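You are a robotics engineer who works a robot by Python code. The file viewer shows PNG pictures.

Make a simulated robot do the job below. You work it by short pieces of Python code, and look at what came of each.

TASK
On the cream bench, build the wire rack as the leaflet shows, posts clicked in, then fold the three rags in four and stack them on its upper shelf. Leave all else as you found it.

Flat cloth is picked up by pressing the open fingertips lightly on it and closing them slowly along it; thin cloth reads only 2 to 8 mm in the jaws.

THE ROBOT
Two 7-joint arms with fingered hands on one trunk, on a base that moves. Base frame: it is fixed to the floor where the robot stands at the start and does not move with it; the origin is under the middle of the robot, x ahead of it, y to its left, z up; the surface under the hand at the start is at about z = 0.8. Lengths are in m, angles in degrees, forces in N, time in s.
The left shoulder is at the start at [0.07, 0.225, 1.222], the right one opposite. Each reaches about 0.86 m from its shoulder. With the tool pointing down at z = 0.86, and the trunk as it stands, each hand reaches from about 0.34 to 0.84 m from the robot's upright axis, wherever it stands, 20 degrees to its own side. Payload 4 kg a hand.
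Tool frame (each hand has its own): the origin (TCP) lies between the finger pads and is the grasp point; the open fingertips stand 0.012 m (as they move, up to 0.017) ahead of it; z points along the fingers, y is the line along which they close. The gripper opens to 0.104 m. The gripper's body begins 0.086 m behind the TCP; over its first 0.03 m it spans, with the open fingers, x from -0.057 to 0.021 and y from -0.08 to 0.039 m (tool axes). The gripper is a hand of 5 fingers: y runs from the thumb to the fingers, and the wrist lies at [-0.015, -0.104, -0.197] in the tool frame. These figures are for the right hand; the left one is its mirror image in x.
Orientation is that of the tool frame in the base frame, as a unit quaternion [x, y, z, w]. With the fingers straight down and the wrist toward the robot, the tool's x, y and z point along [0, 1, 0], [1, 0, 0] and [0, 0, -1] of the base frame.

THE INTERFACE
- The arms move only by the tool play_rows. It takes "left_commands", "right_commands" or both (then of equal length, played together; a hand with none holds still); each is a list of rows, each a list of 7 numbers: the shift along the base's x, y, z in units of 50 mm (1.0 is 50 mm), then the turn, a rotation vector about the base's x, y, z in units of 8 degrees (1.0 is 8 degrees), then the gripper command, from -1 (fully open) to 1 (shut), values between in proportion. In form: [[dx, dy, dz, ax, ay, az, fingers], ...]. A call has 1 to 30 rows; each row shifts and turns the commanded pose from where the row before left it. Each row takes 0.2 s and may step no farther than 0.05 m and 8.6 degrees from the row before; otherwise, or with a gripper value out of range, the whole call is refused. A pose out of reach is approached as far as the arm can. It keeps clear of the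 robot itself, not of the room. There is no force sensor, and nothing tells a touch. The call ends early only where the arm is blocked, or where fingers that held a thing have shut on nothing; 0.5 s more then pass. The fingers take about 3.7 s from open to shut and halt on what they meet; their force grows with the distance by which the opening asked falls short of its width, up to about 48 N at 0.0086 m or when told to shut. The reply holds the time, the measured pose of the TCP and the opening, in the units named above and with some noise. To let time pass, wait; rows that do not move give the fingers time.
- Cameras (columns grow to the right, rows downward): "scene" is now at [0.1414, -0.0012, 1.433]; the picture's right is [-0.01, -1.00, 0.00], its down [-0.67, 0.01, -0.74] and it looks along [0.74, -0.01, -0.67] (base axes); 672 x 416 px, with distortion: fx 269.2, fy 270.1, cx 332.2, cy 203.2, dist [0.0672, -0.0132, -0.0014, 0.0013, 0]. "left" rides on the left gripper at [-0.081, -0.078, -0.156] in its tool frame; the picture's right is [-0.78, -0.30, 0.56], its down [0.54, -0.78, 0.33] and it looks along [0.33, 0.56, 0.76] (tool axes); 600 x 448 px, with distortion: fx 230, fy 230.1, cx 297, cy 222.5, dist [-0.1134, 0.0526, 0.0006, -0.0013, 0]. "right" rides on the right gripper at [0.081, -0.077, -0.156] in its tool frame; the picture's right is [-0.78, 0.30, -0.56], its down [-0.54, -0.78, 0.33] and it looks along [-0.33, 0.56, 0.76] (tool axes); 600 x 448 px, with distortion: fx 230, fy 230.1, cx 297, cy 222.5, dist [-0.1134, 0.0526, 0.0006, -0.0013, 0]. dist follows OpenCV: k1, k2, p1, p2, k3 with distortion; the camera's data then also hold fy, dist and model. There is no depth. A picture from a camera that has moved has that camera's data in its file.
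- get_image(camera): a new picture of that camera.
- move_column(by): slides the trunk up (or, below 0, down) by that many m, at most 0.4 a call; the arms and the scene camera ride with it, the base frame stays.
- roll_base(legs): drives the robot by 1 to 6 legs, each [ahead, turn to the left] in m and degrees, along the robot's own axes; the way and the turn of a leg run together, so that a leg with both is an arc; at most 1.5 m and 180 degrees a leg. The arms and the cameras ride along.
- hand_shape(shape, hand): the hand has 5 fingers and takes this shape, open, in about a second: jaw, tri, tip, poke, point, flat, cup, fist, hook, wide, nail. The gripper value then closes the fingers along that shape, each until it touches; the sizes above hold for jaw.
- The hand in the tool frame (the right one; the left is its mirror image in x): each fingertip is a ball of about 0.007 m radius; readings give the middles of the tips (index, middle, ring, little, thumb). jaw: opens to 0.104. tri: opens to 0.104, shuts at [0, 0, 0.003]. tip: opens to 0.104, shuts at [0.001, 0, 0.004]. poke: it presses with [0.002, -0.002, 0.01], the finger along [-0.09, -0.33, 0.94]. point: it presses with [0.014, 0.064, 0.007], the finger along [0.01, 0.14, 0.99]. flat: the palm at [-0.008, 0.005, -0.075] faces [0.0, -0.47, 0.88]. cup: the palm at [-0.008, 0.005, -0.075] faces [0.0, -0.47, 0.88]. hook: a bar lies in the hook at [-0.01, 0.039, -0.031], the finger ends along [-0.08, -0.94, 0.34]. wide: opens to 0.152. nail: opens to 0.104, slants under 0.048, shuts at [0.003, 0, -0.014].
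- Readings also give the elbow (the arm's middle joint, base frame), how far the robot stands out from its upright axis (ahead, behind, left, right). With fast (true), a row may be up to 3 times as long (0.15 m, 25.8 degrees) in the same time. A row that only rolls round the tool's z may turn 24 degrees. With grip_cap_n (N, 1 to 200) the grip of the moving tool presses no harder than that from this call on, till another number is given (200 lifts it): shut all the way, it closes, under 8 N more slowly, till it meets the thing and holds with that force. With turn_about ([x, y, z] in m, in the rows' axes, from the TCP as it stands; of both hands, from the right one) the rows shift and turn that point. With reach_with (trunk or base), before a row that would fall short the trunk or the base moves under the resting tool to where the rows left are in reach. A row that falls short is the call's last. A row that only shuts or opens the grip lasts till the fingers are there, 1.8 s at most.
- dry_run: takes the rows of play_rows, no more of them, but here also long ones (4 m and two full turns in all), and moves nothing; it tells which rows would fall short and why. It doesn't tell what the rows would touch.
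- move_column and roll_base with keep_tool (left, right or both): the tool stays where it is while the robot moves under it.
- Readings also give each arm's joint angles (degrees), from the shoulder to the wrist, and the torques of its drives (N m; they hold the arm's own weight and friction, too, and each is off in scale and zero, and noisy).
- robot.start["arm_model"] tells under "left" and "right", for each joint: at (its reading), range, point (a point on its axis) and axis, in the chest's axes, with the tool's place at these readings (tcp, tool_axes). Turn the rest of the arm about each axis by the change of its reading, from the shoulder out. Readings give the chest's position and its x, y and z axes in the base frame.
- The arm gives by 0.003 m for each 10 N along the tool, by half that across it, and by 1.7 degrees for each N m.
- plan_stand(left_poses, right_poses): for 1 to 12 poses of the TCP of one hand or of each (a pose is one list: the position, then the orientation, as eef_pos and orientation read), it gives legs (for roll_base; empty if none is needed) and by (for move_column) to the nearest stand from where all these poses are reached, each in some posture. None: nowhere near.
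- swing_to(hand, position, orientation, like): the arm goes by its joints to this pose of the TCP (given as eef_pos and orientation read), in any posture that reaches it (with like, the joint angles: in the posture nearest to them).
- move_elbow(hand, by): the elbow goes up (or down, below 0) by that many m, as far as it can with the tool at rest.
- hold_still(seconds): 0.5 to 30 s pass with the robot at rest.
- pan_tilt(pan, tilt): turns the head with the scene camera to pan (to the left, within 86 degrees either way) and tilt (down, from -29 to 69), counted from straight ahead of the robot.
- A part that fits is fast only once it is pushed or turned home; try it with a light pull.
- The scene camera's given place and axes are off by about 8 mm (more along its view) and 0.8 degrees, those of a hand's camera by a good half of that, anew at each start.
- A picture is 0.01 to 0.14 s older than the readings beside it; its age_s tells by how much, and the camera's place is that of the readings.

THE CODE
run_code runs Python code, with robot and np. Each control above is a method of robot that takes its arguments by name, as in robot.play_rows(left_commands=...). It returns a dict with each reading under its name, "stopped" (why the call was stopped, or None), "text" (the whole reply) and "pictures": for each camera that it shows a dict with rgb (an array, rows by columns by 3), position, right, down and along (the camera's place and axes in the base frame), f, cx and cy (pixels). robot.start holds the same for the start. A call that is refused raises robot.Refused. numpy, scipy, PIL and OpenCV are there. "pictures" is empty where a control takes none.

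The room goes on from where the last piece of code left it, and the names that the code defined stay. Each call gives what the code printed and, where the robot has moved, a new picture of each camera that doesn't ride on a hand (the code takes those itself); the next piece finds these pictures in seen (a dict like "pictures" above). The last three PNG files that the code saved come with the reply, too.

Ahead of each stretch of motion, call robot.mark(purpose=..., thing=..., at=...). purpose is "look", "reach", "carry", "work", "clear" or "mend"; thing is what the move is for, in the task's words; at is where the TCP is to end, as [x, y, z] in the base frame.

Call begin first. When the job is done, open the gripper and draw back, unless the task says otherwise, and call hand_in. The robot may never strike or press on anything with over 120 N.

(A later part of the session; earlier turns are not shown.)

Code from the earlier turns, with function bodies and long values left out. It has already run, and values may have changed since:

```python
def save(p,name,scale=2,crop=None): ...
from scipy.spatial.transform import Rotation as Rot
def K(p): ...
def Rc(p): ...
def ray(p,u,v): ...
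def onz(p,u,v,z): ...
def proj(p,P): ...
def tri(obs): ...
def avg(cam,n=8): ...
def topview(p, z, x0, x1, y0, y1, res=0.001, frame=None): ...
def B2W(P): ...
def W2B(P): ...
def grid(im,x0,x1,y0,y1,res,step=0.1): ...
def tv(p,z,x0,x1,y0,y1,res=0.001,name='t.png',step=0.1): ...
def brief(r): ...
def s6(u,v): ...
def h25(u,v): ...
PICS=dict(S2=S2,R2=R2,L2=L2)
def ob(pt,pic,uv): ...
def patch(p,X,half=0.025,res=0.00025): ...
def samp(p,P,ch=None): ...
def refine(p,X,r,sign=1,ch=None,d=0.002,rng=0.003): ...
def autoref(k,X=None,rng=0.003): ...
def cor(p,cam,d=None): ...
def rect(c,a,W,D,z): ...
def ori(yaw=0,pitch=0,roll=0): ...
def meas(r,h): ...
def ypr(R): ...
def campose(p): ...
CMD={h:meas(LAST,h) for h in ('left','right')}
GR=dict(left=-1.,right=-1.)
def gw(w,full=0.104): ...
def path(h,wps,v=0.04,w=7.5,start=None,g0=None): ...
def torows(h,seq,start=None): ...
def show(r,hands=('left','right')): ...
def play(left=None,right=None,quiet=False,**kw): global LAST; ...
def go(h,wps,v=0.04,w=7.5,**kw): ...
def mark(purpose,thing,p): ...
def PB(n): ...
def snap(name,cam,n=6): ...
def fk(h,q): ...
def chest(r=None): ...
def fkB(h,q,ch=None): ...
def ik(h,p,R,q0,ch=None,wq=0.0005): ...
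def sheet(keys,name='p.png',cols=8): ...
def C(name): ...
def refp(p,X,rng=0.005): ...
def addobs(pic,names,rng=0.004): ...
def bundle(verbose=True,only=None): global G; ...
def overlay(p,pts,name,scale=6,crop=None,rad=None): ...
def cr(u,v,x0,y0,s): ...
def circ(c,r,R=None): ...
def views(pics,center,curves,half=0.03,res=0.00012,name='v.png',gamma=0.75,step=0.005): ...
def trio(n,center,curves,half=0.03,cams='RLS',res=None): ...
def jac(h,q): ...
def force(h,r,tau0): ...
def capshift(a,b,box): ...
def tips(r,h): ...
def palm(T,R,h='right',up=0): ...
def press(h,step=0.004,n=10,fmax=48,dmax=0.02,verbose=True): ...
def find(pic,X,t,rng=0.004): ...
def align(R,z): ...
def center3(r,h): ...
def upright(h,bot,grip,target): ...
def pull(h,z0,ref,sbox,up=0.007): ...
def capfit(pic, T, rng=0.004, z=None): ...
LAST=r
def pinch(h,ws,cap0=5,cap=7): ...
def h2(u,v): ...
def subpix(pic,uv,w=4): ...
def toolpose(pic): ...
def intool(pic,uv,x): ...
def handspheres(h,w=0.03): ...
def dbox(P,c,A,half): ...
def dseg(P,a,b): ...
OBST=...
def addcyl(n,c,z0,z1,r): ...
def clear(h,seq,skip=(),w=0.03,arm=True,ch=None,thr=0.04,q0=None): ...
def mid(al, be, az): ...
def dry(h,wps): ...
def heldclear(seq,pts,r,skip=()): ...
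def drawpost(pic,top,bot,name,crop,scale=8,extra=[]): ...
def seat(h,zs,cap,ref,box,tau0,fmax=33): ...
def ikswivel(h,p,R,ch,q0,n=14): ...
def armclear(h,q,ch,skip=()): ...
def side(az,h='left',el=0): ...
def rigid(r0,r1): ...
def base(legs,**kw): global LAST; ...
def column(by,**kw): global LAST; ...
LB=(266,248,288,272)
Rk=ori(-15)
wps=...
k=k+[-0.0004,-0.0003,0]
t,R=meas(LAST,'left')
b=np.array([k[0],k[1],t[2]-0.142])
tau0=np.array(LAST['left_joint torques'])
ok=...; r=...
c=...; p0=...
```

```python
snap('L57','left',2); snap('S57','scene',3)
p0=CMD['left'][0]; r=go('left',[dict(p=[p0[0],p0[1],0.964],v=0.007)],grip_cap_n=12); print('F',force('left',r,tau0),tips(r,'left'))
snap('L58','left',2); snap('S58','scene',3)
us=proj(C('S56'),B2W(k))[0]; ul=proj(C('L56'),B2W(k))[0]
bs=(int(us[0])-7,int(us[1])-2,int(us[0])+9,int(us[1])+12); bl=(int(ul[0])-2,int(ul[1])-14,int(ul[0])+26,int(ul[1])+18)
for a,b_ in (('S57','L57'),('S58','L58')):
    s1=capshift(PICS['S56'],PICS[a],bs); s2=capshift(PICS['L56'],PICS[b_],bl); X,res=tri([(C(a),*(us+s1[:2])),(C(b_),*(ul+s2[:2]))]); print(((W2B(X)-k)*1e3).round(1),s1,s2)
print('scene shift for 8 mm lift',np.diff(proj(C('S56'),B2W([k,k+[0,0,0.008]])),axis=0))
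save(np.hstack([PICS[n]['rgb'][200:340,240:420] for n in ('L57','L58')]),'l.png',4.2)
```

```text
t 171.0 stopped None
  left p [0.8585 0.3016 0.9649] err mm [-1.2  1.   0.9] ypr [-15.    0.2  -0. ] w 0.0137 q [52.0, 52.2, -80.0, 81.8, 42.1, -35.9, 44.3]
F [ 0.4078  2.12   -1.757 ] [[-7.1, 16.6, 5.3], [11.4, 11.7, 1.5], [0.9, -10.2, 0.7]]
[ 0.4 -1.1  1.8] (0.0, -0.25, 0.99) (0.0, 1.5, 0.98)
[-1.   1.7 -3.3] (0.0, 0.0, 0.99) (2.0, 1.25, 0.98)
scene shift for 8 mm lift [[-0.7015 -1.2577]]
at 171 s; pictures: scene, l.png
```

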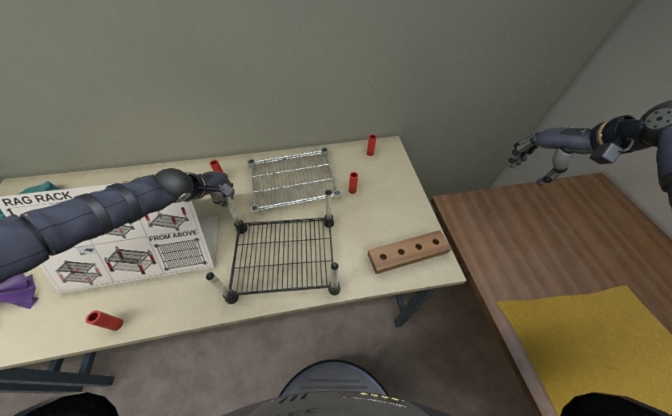

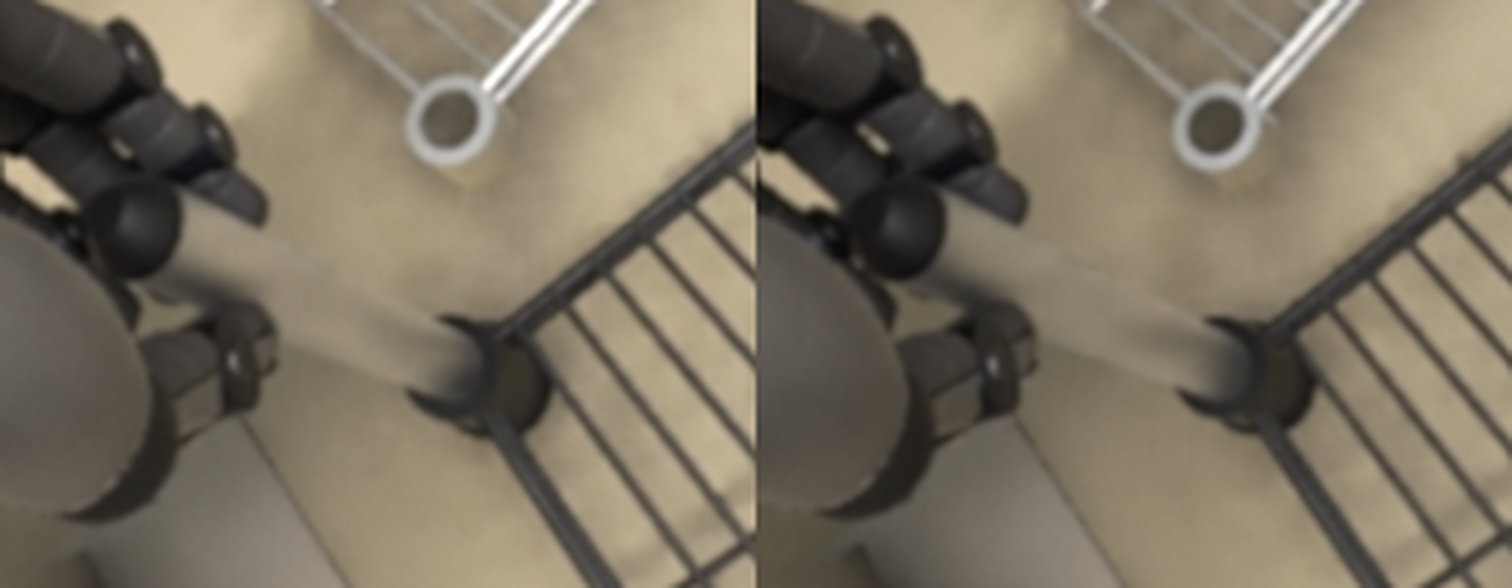

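```python
r=go('left',[dict(p=[p0[0],p0[1],0.989],v=0.009),dict(n=1)],grip_cap_n=7); print(tips(r,'left'),center3(r,'left'))
t,R=meas(LAST,'left'); b=np.array([k[0],k[1],t[2]-0.141])
trio(59,k,[(circ(k,0.0095),(0,255,0)),(circ(k,0.0145),(0,255,0)),(circ(b,0.009),(255,0,255))],cams='LS',half=0.02)
```

```text
t 172.1 stopped None
  left p [0.8582 0.3017 0.9893] err mm [-1.4  1.   0.3] ypr [-15.    0.2  -0. ] w 0.0129 q [53.8, 54.1, -79.2, 85.3, 43.8, -38.8, 43.5]
[[-6.3, 17.7, 4.8], [10.6, 11.6, 3.3], [1.0, -10.7, 2.1]] (array([-0.0018,  0.0037]), np.float64(0.01468813674933775))
at 172 s; pictures: scene, v.png
```

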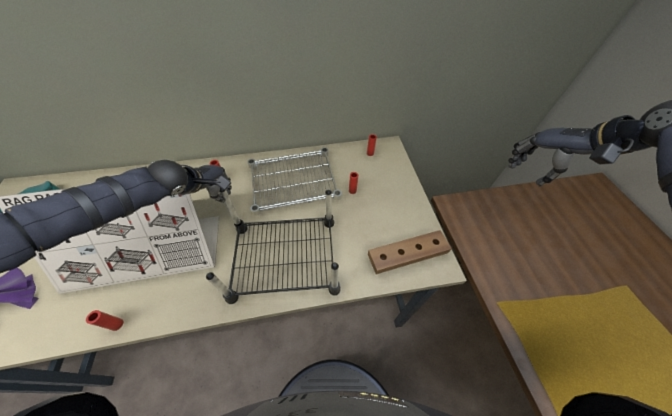

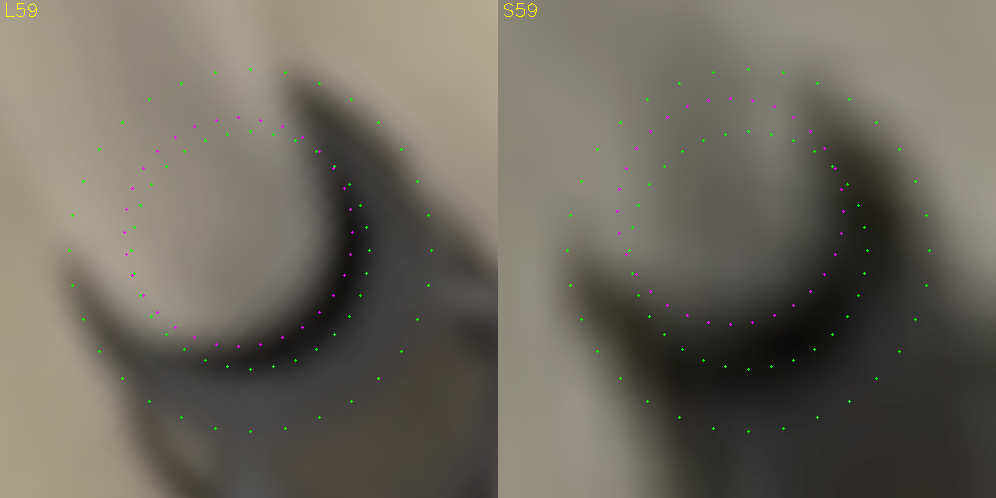

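```python
k=k+[-0.0003,-0.0002,0]; bot=b+[-0.0017,0.0005,0]; c_,_=center3(LAST,'left'); grip=t+R.apply([c_[0],c_[1]-0.001,0.004])
p1_,R1_=upright('left',bot,grip,[k[0],k[1],0.847]); print(p1_,ypr(R1_))
r=go('left',[dict(p=p1_,R=R1_,n=1),dict(n=1)],quiet=True); ok=True
for dz in (0.005,0.005):
    r=go('left',[dict(p=CMD['left'][0]-[0,0,dz],v=0.003)],quiet=True); c=avg('left',2); s=capshift(PICS['L59'],c,LB); print(meas(r,'left')[0],s,tips(r,'left'),force('left',r,tau0).round(1))
    if abs(s[0])>1.2 or abs(s[1])>1.2: ok=False; break
if ok:
    c=seat('left',[0.955],7,PICS['L59'],LB,tau0); snap('L60','left',2); snap('S60','scene',3)
    c=seat('left',[0.942,0.935,0.932],30,PICS['L59'],LB,tau0,fmax=30)
save(c,'l.png',5,(230,200,420,340))
```

```text
[0.8577 0.2967 0.9877] [-14.9861   1.6174  -0.9878]
[0.8567 0.2975 0.9823] (0.25, 0.25, 0.99) [[-6.3, 17.7, 4.8], [10.6, 11.6, 3.3], [0.7, -11.6, 1.7]] [ 0.3  1.  -0.7]
[0.8564 0.2972 0.9775] (0.25, 0.5, 0.99) [[-6.3, 17.0, 5.6], [10.4, 13.0, 3.3], [0.7, -11.6, 1.7]] [ 0.3  0.6 -0.6]
0.955 [0.8563 0.2971 0.9552] defl 0.2 F [ 0.6  1.9 -1.3] slip (0.0, 0.5, 0.99) [[-6.3, 17.0, 5.6], [10.4, 13.0, 3.3], [0.7, -11.6, 1.7]]
0.942 [0.8581 0.299  0.9519] defl 9.9 F [-1.3  1.1 16.3] slip (-2.75, -7.25, 0.82) [[-9.3, 17.8, 5.0], [10.0, 12.6, 2.1], [1.4, -7.0, 0.1]]
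0.935 [0.8555 0.2942 0.9429] defl 7.9 F [-3.4 -6.7 13.7] slip (10.0, 3.75, 0.45) [[-13.7, 5.4, 1.1], [10.8, 6.0, 0.1], [1.7, 2.5, -3.1]]
0.932 [0.8565 0.294  0.9433] defl 11.3 F [-3.9 -7.5 17.6] slip (10.0, 3.0, 0.44) [[-8.7, 7.2, 1.7], [14.2, 8.1, 1.8], [2.8, 4.0, -2.8]]
at 178 s; pictures: scene, l.png
```

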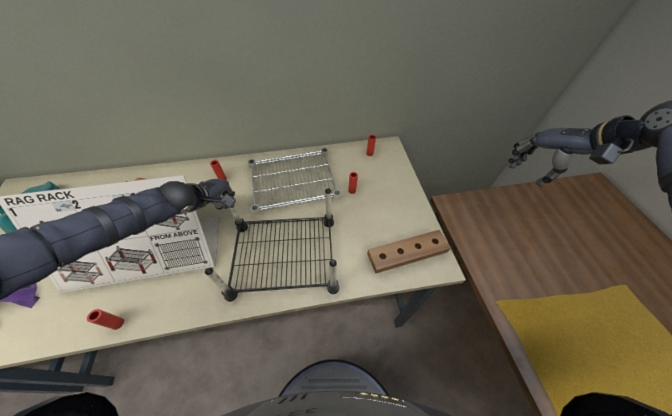

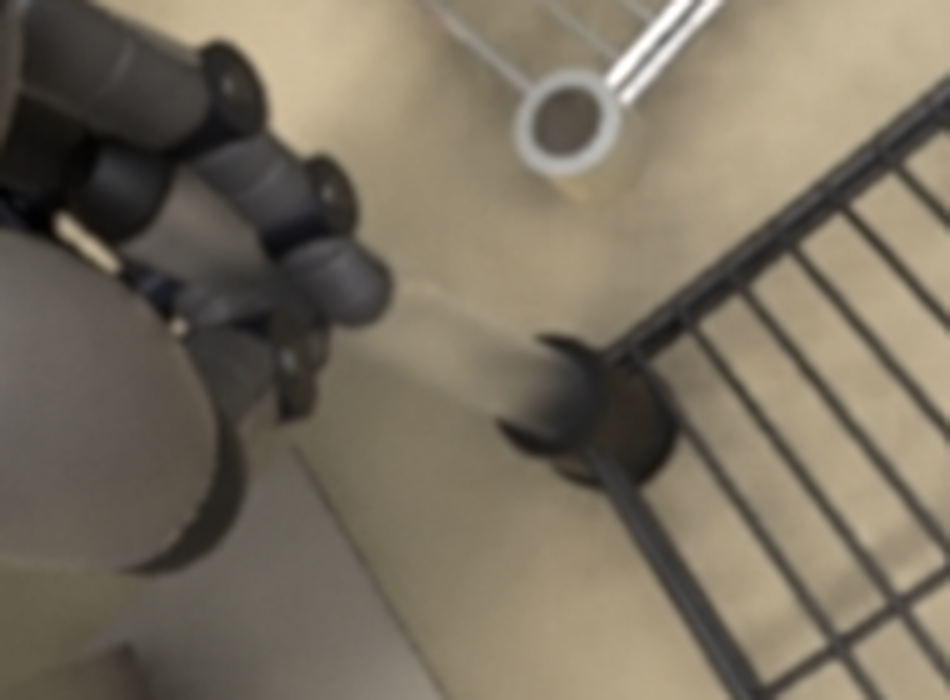

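```python
snap('L61','left'); snap('S61','scene'); t,R=meas(LAST,'left')
print((np.array(LAST['left_fingertips'])*1e3).round(1), LAST['left_gripper_width'])
for z in (0.975,0.98,0.985):
    X=W2B(onz(C('L61'),*cr(118,192,230,200,5),z)); print(z,X,R.inv().apply(X-t))
print('socket',W2B(onz(C('L61'),*cr(552,393,230,200,5),0.8436)))
save(C('L61'),'l.png',10,(225,195,375,310)); save(np.hstack([PICS[n]['rgb'][170:310,195:350] for n in ('S60','S61')]),'s.png',5)
```

```text
[[ -8.7   7.2   1.7]
 [ 14.2   8.1   1.8]
 [ 27.9   5.    0. ]
 [ 42.6   7.4 -11.5]
 [  2.8   4.   -2.8]] 0.0057
0.975 [0.855  0.3198 0.975 ] [ 0.0082  0.0258 -0.0307]
0.98 [0.8575 0.3146 0.98  ] [ 0.0043  0.0216 -0.0359]
0.985 [0.86   0.3093 0.985 ] [ 0.0005  0.0174 -0.041 ]
socket [0.861  0.304  0.8436]
at 178 s; pictures: l.png, s.png
```

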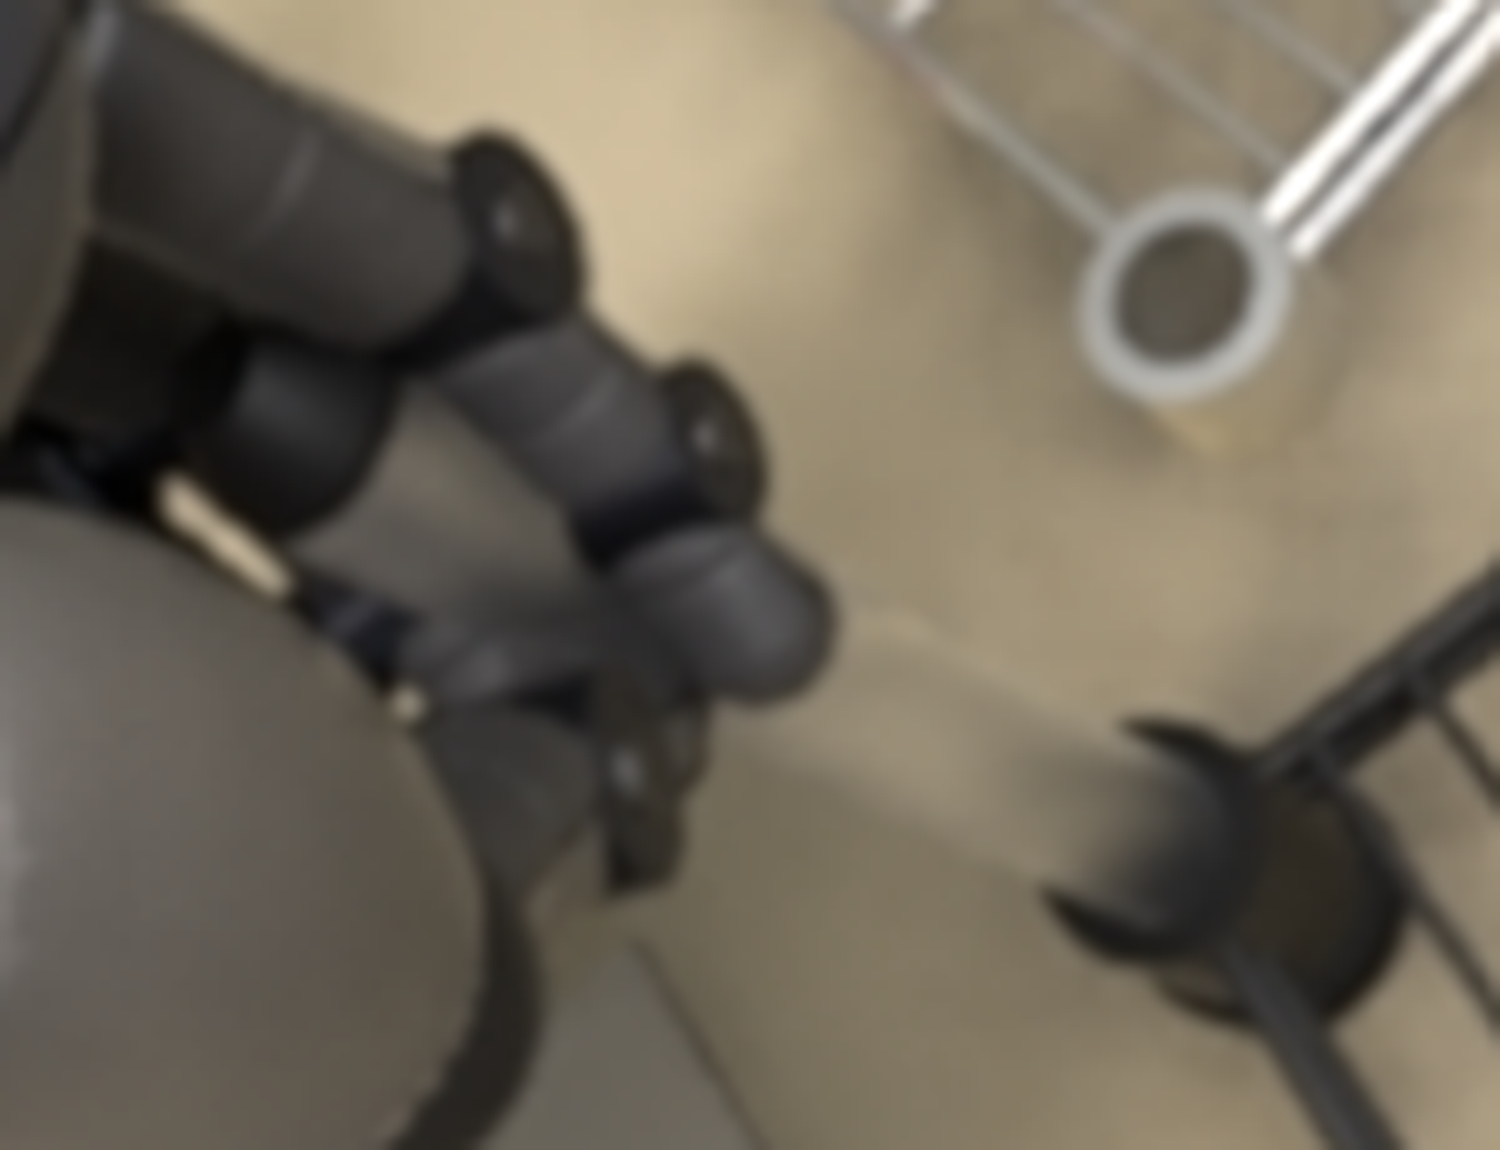

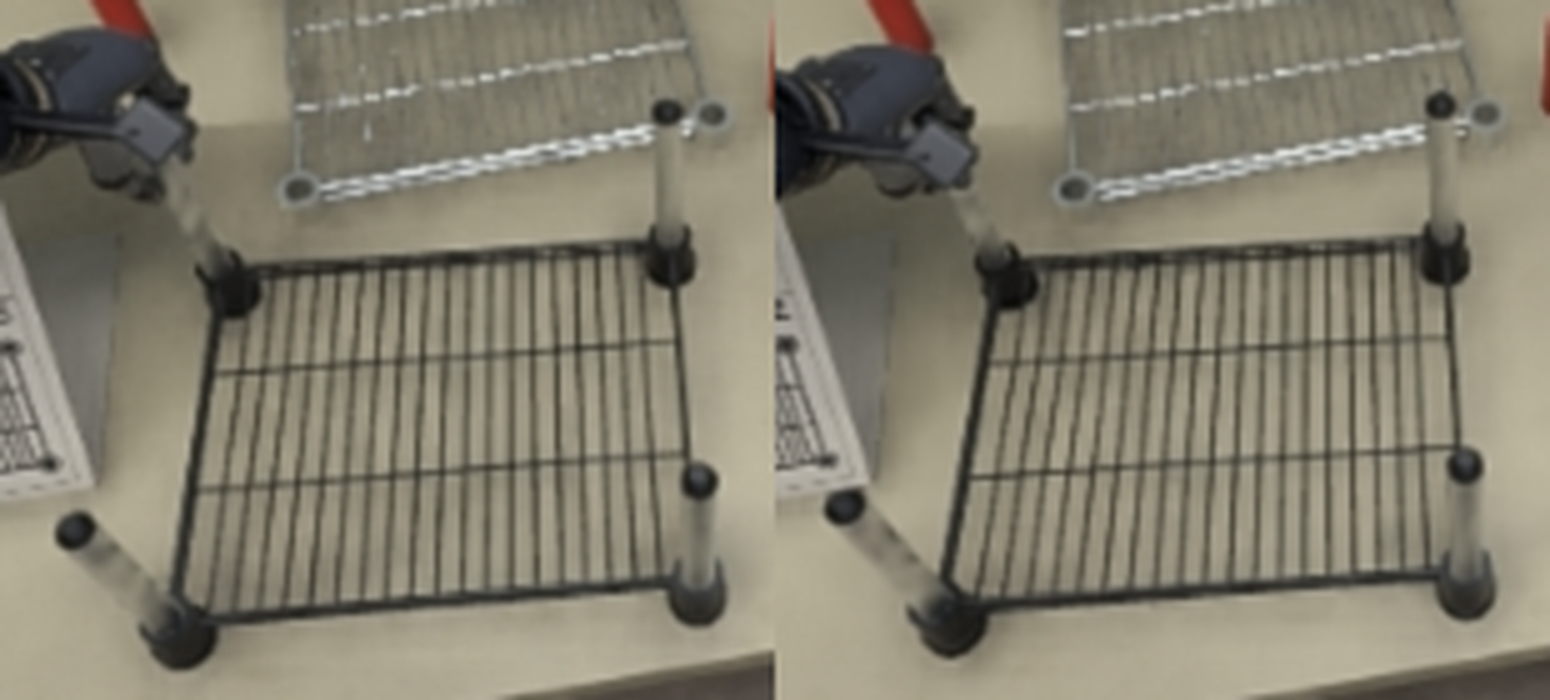

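```python
mark('mend','post',[0.856,0.285,0.945])
R_=CMD['left'][1]
r=go('left',[dict(p=[0.857,0.290,0.943],n=2),dict(p=[0.856,0.284,0.944],g=gw(0.016),n=2),dict(g=gw(0.03),n=2),dict(g=gw(0.045),n=2),dict(g=gw(0.06),n=2),dict(n=1)],grip_cap_n=7); print((np.array(r['left_fingertips'])*1e3).round(1))
snap('L62','left'); snap('S62','scene'); save(C('L62'),'l.png',6,(200,170,400,340)); save(np.hstack([PICS[n]['rgb'][170:310,195:350] for n in ('S60','S62')]),'s.png',5)
```

```text
t 182.4 stopped None
  left p [0.8541 0.2816 0.9433] err mm [-1.9 -2.4 -0.7] ypr [-15.1   0.9  -0.7] w 0.0616 q [46.8, 53.1, -77.7, 83.1, 37.0, -33.3, 47.5]
[[-12.5  38.1   4. ]
 [ 14.2  39.3   4. ]
 [ 28.8  36.7   0.3]
 [ 41.4  38.8 -12.7]
 [ -0.3 -37.5   2.9]]
at 182 s; pictures: scene, l.png, s.png
```

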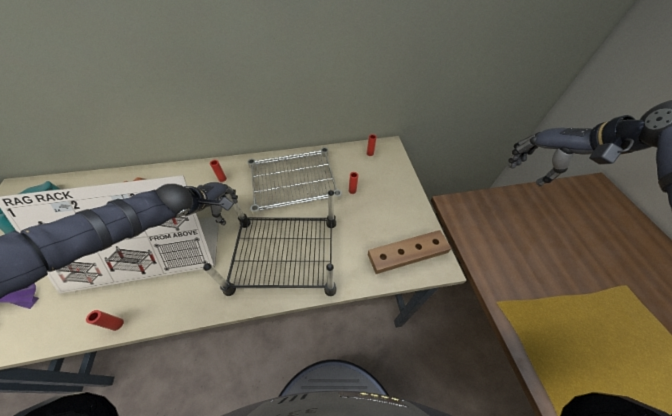

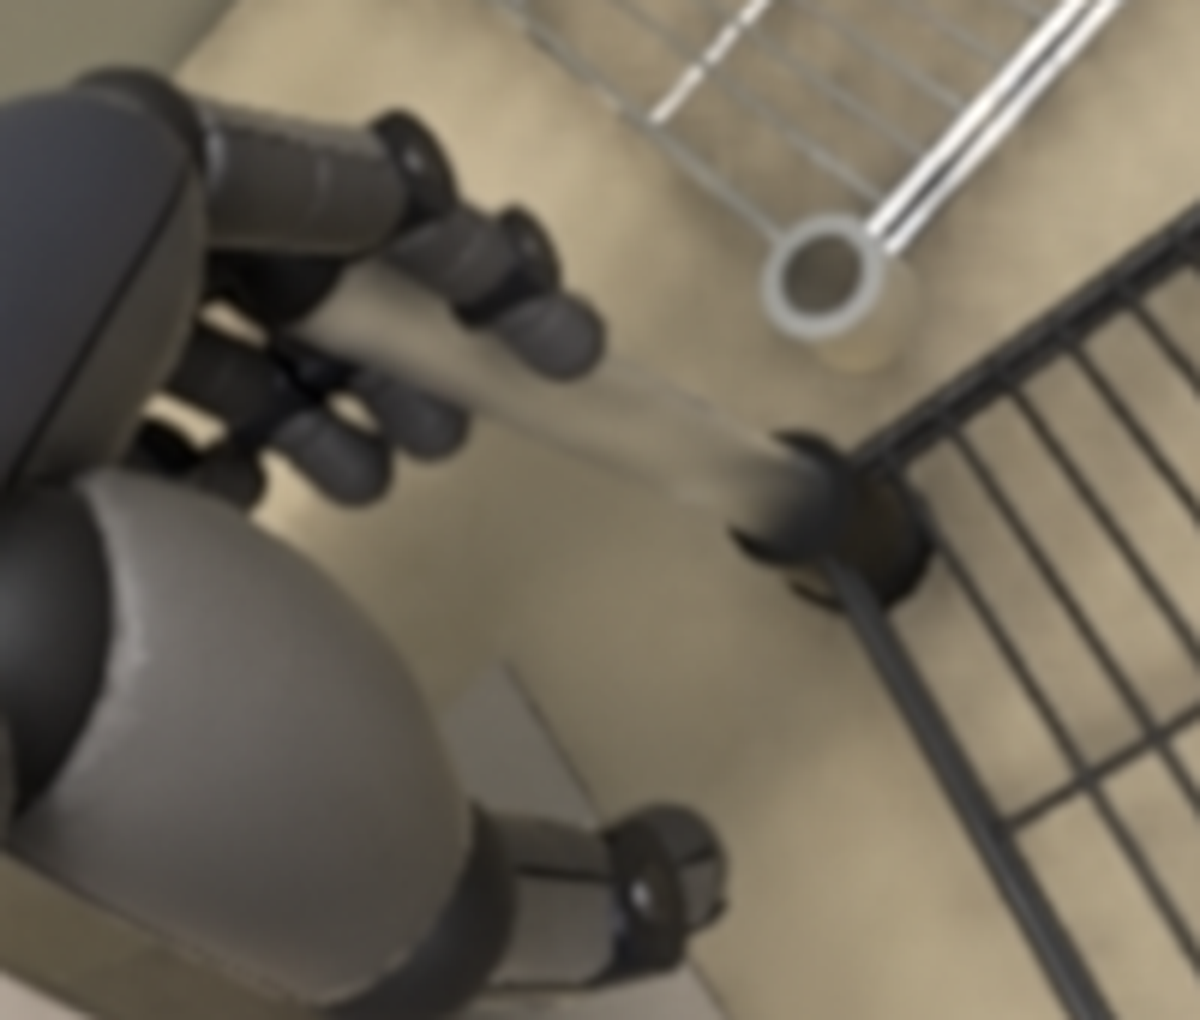

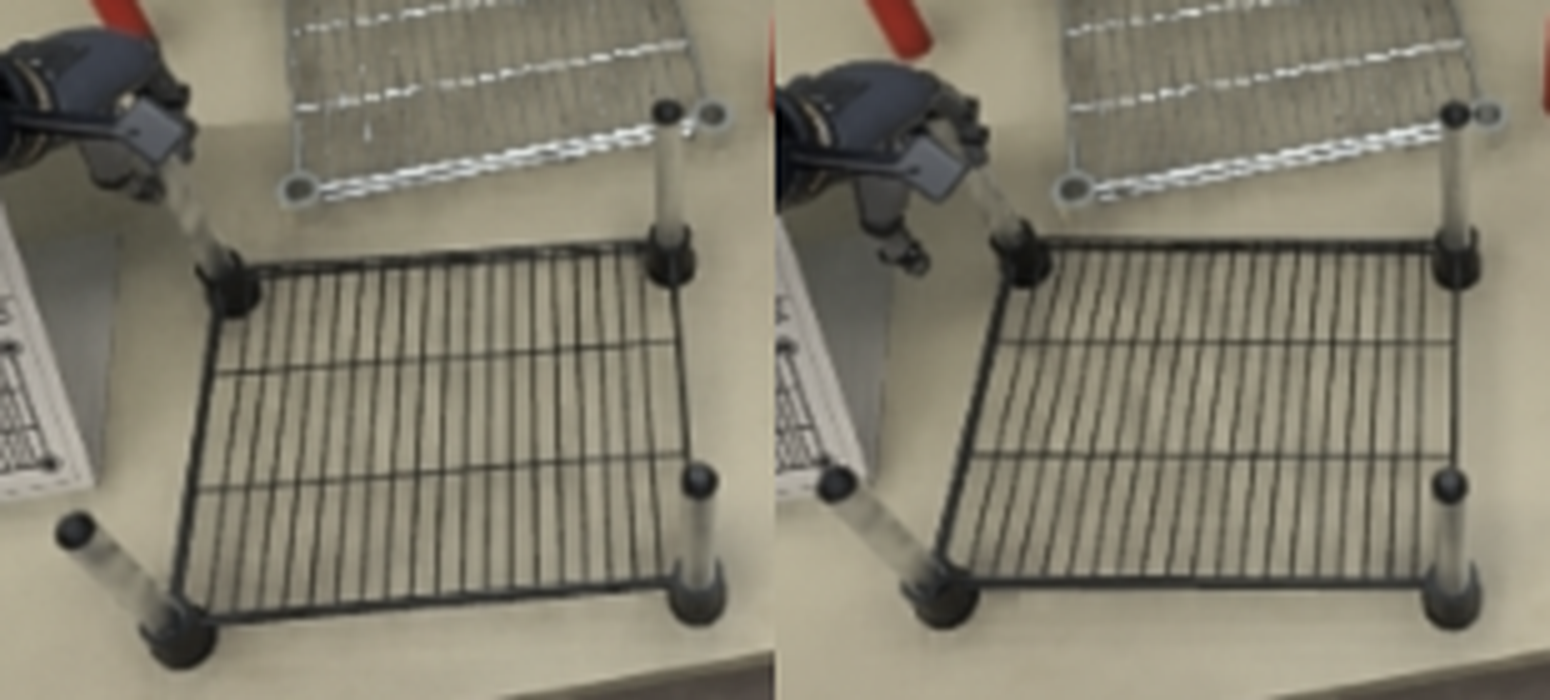

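```python
r=robot.hand_shape(shape='point',hand='left'); LAST=r; GR['left']=-1; show(r,('left',)); print((np.array(r['left_fingertips'])*1e3).round(1))
snap('L63','left'); snap('S63','scene'); save(C('L63'),'l.png',6,(200,170,400,340)); save(np.hstack([PICS[n]['rgb'][170:310,195:350] for n in ('S62','S63')]),'s.png',5)
```

```text
t 184.0 stopped None
  left p [0.8543 0.2848 0.9438] err mm [-1.7  0.8 -0.2] ypr [-15.    1.7  -1.1] w 0.0 q [46.4, 53.2, -77.3, 82.9, 36.3, -32.3, 48.1]
[[-13.8  64.8  -1.3]
 [  9.1  -7.8 -52.2]
 [ 24.6 -11.3 -58.2]
 [ 36.  -10.1 -62.1]
 [-19.5  33.5 -26.5]]
at 185 s; pictures: scene, l.png, s.png
```

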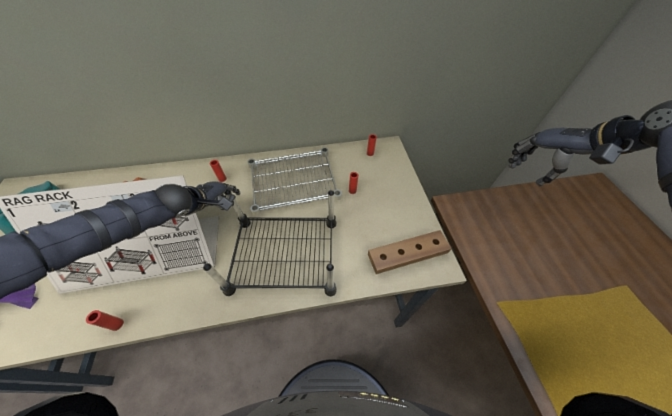

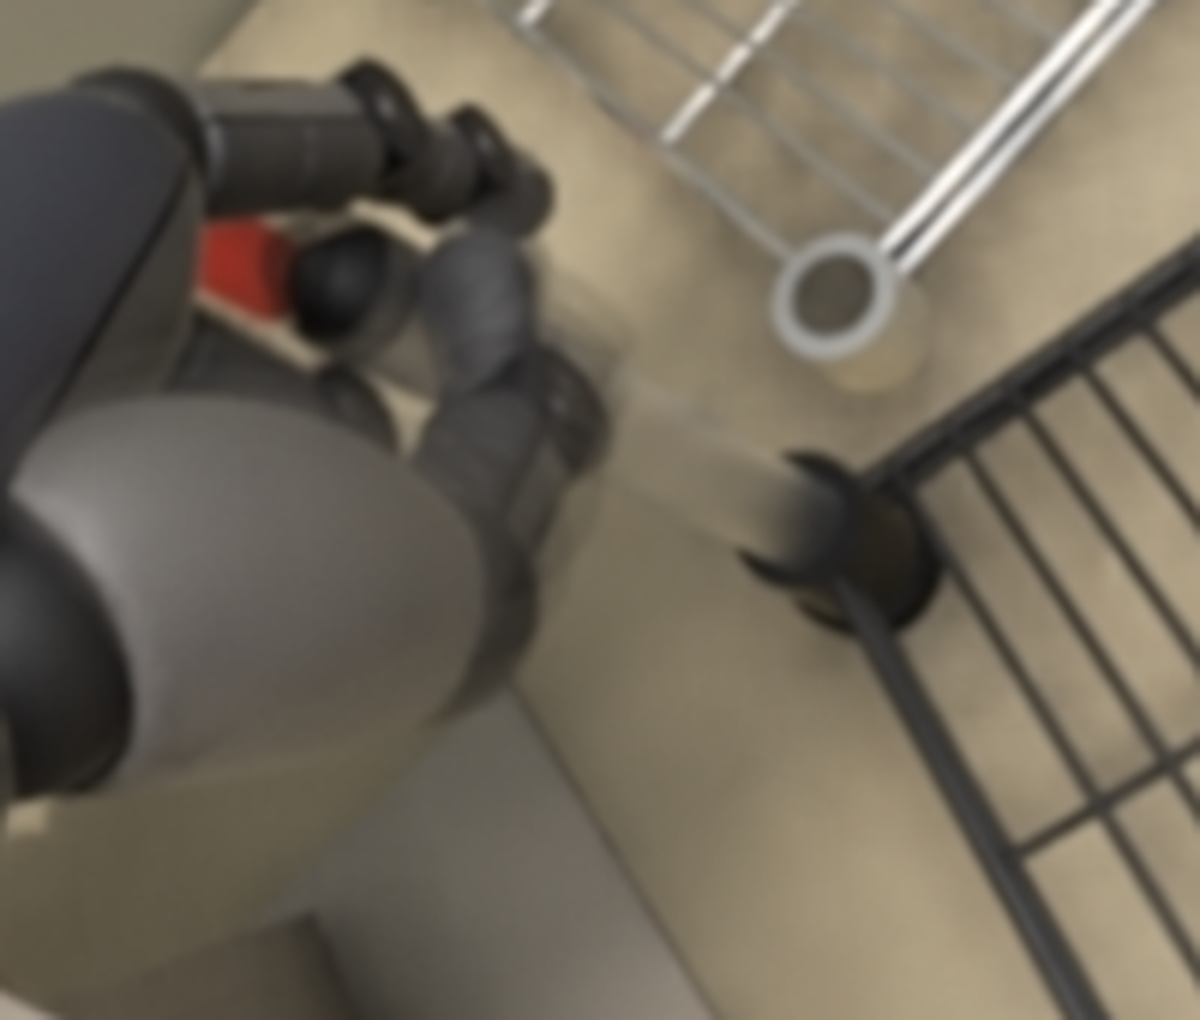

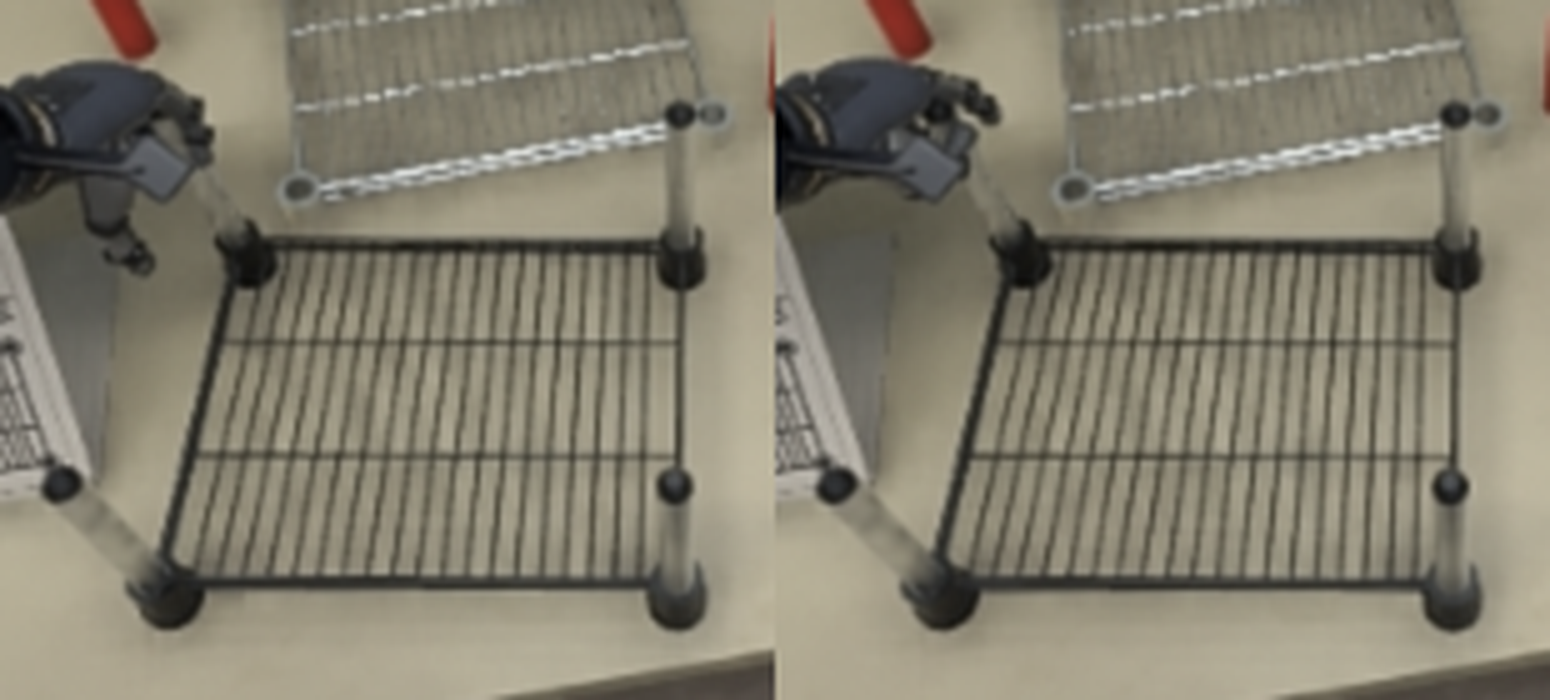

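```python
p0=CMD['left'][0]
r=go('left',[dict(p=p0+[0.001,-0.001,0.03],n=2),dict(p=[0.862,0.305,1.02],R=ori(-10,8),n=3)])
r=robot.hand_shape(shape='jaw',hand='left'); LAST=r; GR['left']=-1; print((np.array(r['left_fingertips'])*1e3).round(1))
snap('L64','left'); snap('S64','scene')
guess=dict(FL=[0.872,0.321,0.987],NL=[0.831,0.094,0.987],FR=[1.166,0.270,0.987],NR=[1.127,0.043,0.987]); TOP={}
for n in guess: TOP[n]=capfit('S64',guess[n],0.01); print(n,TOP[n])
TOP['FL']=capfit('L64',guess['FL'],0.012); print(TOP['FL'])
views(['L64','S64'],TOP['FL'],[(circ(TOP['FL'],0.0045),(0,255,0)),(circ(TOP['FL']-[0,0,0.007],0.009),(0,255,0)),(circ(TOP['FL']-[0,0,0.1434],0.0145),(255,0,255))],half=0.1,res=0.0003)
```

```text
t 186.0 stopped None
  left p [0.8605 0.3052 1.0205] err mm [-1.5  0.2  0.5] ypr [-9.9  8.  -0.5] w 0.0 q [48.7, 56.9, -72.7, 93.3, 28.2, -41.3, 58.4]
[[ -6.4  57.8   3.2]
 [ 11.3  55.2   4.7]
 [ 27.4  55.2   2.1]
 [ 42.   47.6 -14.8]
 [ -1.3 -56.4   2.2]]
FL [0.8704 0.3221 0.987 ]
NL [0.83   0.0948 0.987 ]
FR [1.1659 0.2682 0.987 ]
NR [1.1256 0.042  0.987 ]
[0.8705 0.3217 0.987 ]
at 187 s; pictures: scene, v.png
```

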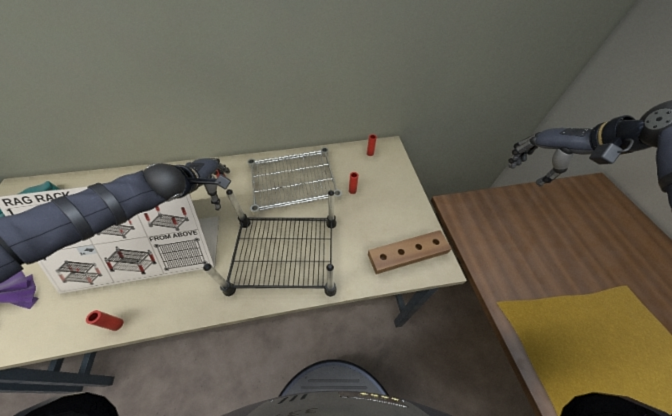

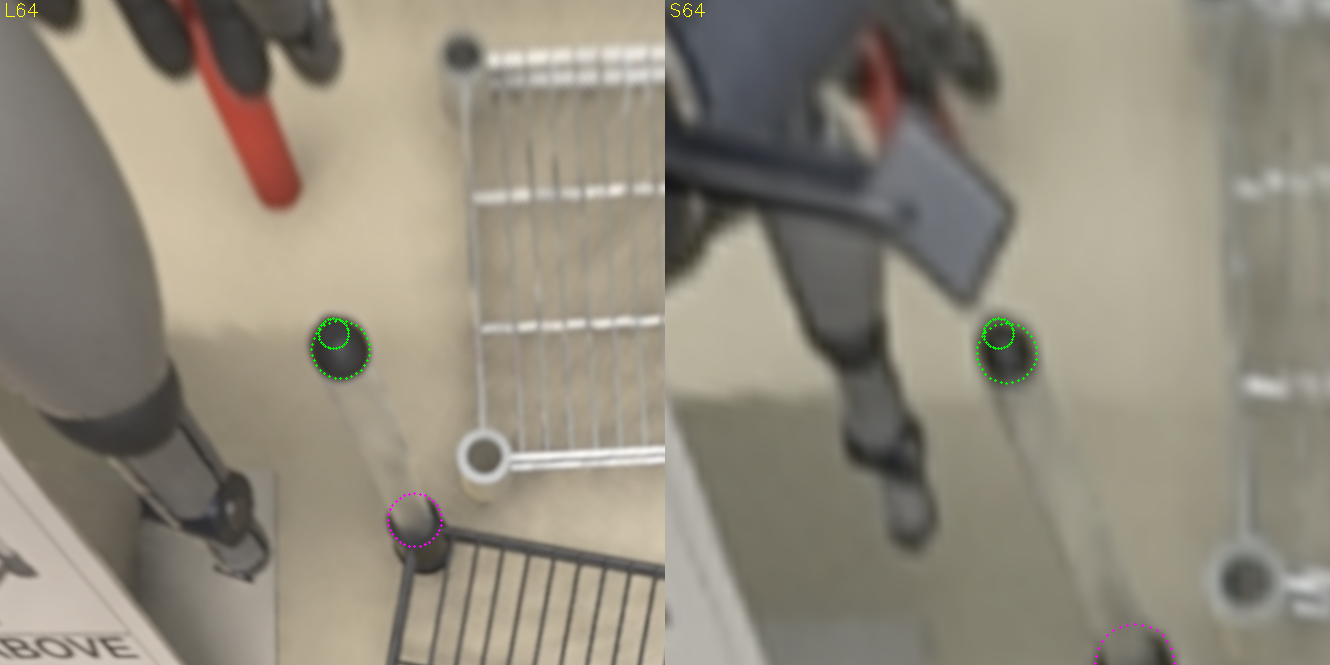

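```python
for n in TOP: addcyl('post'+n,TOP[n],0.8,0.987,0.009); addcyl('k'+n,TOP[n],0.8,0.845,0.016)
OBST['base']=lambda P:dbox(P,np.array([0.998,0.182,0.82]),Rot.from_euler('z',-0.177).as_matrix(),np.array([0.152,0.117,0.018]))
T=TOP['FL']; Rp=ori(-8,25); pp=palm(T,Rp,'left')
wps=[dict(p=pp+[0,-0.008,0.06],R=ori(-9,18),n=2),dict(p=pp+[0,0,0.012],R=Rp,n=3),dict(p=pp+[0,0,0.004],n=1)]
clear('left',path('left',wps+[dict(p=pp-[0,0,0.006])]),w=0.104); r=dry('left',wps+[dict(p=pp-[0,0,0.035])])
```

```text
clearance (m,row,sphere of 84): {'postFL': (-0.0075, 6, 27), 'kFL': (0.03, 6, 68), 'base': (0.0373, 6, 68), 'postNL': (0.0396, 6, 90)} q end [ 28.  36. -54.  68. -26. -24.  86.]
every row is in reach
at 187 s; pictures: scene
```

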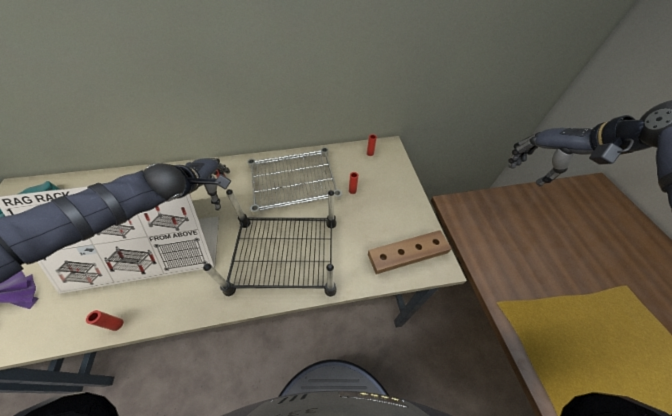

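```python
mark('work','post',pp-[0,0,0.006])
r=go('left',wps); tau0=np.array(r['left_joint torques'])
log=press('left',0.005,8,fmax=42,dmax=0.026)
```

```text
t 188.6 stopped None
  left p [0.8844 0.3473 0.9208] err mm [-1.7  0.3 -0.1] ypr [-8.  24.8 -0.1] w 0.1034 q [28.9, 38.1, -55.8, 70.0, -23.4, -25.1, 85.8]
0.9159 [0.8849 0.3474 0.9154] defl mm [-1.3  0.4 -0.5] F [ 0.  -0.6  0.1] [-8.  24.8 -0.1]
0.9109 [0.885  0.3472 0.9117] defl mm [-1.1  0.3  0.8] F [ 0.8  3.1 -1.1] [-8.  24.7 -0.1]
0.9059 [0.8844 0.3479 0.9101] defl mm [-1.7  1.   4.2] F [-0.4  1.7  8.7] [-8.  24.7  0.1]
0.9009 [0.8851 0.347  0.9095] defl mm [-1.   0.1  8.6] F [ 0.9  6.7 10.4] [-8.  24.6  0.2]
0.8959 [0.8865 0.3476 0.9089] defl mm [ 0.4  0.6 13. ] F [ 1.   9.  16.5] [-8.2 24.5  0.4]
0.8909 [0.8854 0.3498 0.9077] defl mm [-0.7  2.8 16.8] F [ 0.3 13.5 23.9] [-8.2 24.3  0.3]
0.8859 [0.8843 0.3501 0.9074] defl mm [-1.9  3.2 21.5] F [-0.1 15.3 31.9] [-9.2 24.4  1.5]
0.8809 [0.8825 0.3512 0.9069] defl mm [-3.7  4.2 26. ] F [ 0.  15.6 37.1] [-10.8  24.7   3.5]
at 193 s; pictures: scene
```

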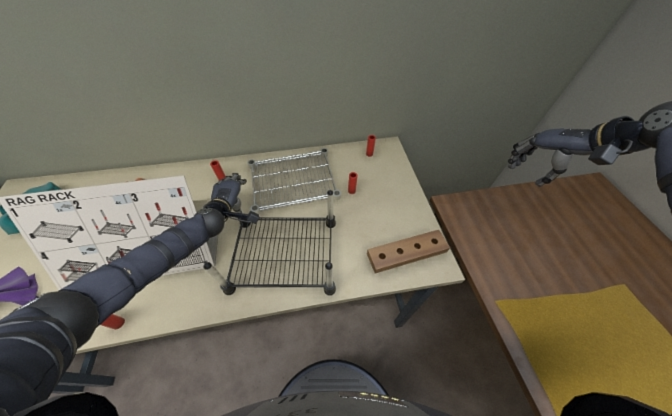

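```python
Rk=ori(-12); pg=np.array([T[0],T[1],0.957])-Rk.apply([-0.001,0,0])+[0.0012,-0.0003,0]
r=go('left',[dict(p=pp+[0,0,0.008],n=3),dict(p=pg,R=Rk,g=gw(0.045),n=5),dict(g=gw(0.036),n=1)])
snap('L65','left',3); snap('S65','scene',3); T2=capfit('L65',T,0.006); t,R=meas(r,'left'); print(T2,R.inv().apply(T2-[0,0,0.034]-t), capfit('S65',TOP['NL'],0.006))
views(['L65'],T2,[(circ(T2,0.0045),(0,255,0)),(circ(T2-[0,0,0.007],0.009),(0,255,0)),(circ(T2-[0,0,0.1434],0.0145),(255,0,255))],half=0.07,res=0.0002)
```

```text
t 196.4 stopped None
  left p [0.8689 0.3222 0.9572] err mm [-1.8  0.6  0.2] ypr [-12.2  -0.1  -0.2] w 0.035 q [56.3, 47.8, -85.6, 75.8, 42.6, -35.0, 48.6]
[0.8708 0.3206 0.987 ] [-0.0022 -0.0012  0.0042] [0.8301 0.0948 0.987 ]
at 196 s; pictures: scene, v.png
```

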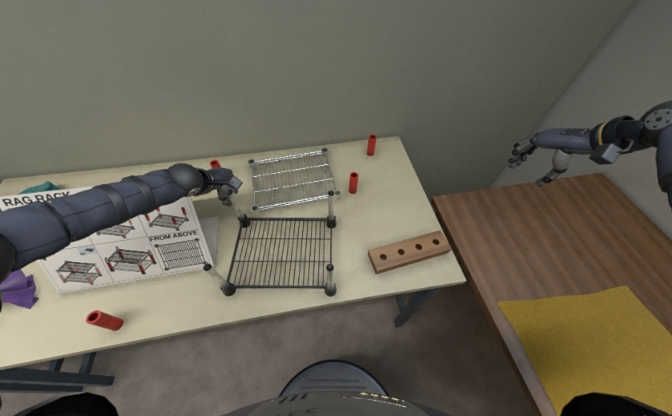

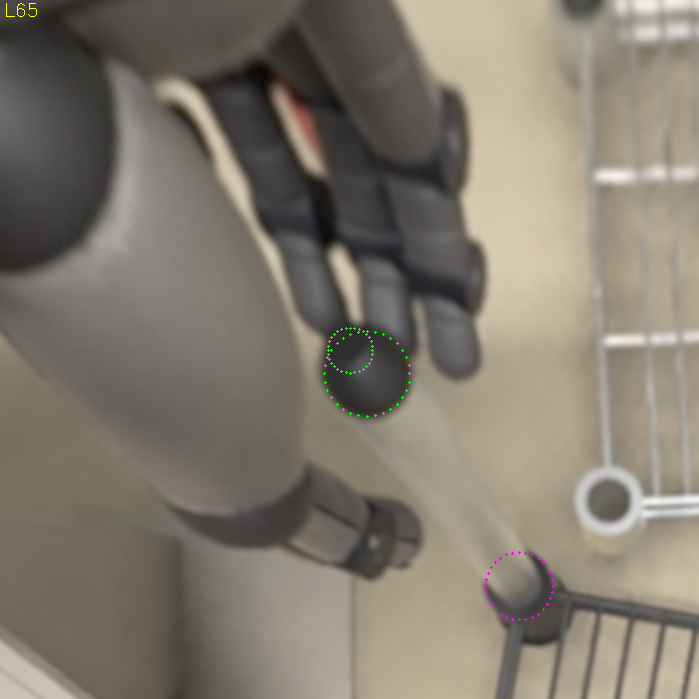

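```python
r=go('left',[dict(p=CMD['left'][0]+[0.001,-0.0012,0],g=gw(0.03),n=1)]+[dict(g=gw(w),n=1) for w in (0.025,0.02,0.0155)]+[dict(g=1,n=1),dict(n=1)],grip_cap_n=8); print(tips(r,'left'),center3(r,'left'))
tau0=np.array(r['left_joint torques']); snap('L66','left',2); snap('S66','scene',3); k=T2-[0,0,0.1434]
r=go('left',[dict(p=CMD['left'][0]+[0,0,0.010],v=0.005)]); print('F',force('left',r,tau0),tips(r,'left'))
snap('L67','left',2); snap('S67','scene',3)
us=proj(C('S66'),B2W(k))[0]; ul=proj(C('L66'),B2W(k))[0]
bs=(int(us[0])-7,int(us[1])-2,int(us[0])+9,int(us[1])+12); bl=(int(ul[0])-2,int(ul[1])-14,int(ul[0])+26,int(ul[1])+18)
print(capshift(PICS['S66'],PICS['S67'],bs),capshift(PICS['L66'],PICS['L67'],bl),'scene shift for 8 mm lift',np.diff(proj(C('S66'),B2W([k,k+[0,0,0.008]])),axis=0))
save(np.hstack([PICS[n]['rgb'][200:340,240:420] for n in ('L66','L67')]),'l.png',4.2); save(np.hstack([PICS[n]['rgb'][170:310,195:350] for n in ('S66','S67')]),'s.png',5)
```

```text
t 198.9 stopped None
  left p [0.8699 0.3207 0.957 ] err mm [-1.9  0.2  0. ] ypr [-12.2  -0.1  -0.2] w 0.0156 q [56.2, 47.8, -85.5, 76.1, 42.2, -35.2, 49.0]
[[-6.0, 14.2, 4.3], [11.1, 12.5, 2.5], [-0.3, -14.1, 2.3]] (array([0.0013, 0.0009]), np.float64(0.015136402791778329))
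t 199.8 stopped None
  left p [0.8704 0.3203 0.9653] err mm [-1.3 -0.2 -1.7] ypr [-12.2  -0.1  -0.2] w 0.0152 q [56.7, 48.6, -85.2, 77.7, 42.6, -36.4, 48.9]
F [ 1.629   0.4751 -5.7462] [[-6.0, 14.2, 4.3], [11.0, 12.9, 4.1], [-0.3, -14.1, 2.3]]
(0.0, 0.0, 1.0) (1.25, 0.5, 0.98) scene shift for 8 mm lift [[-0.6638 -1.2808]]
at 200 s; pictures: scene, l.png, s.png
```

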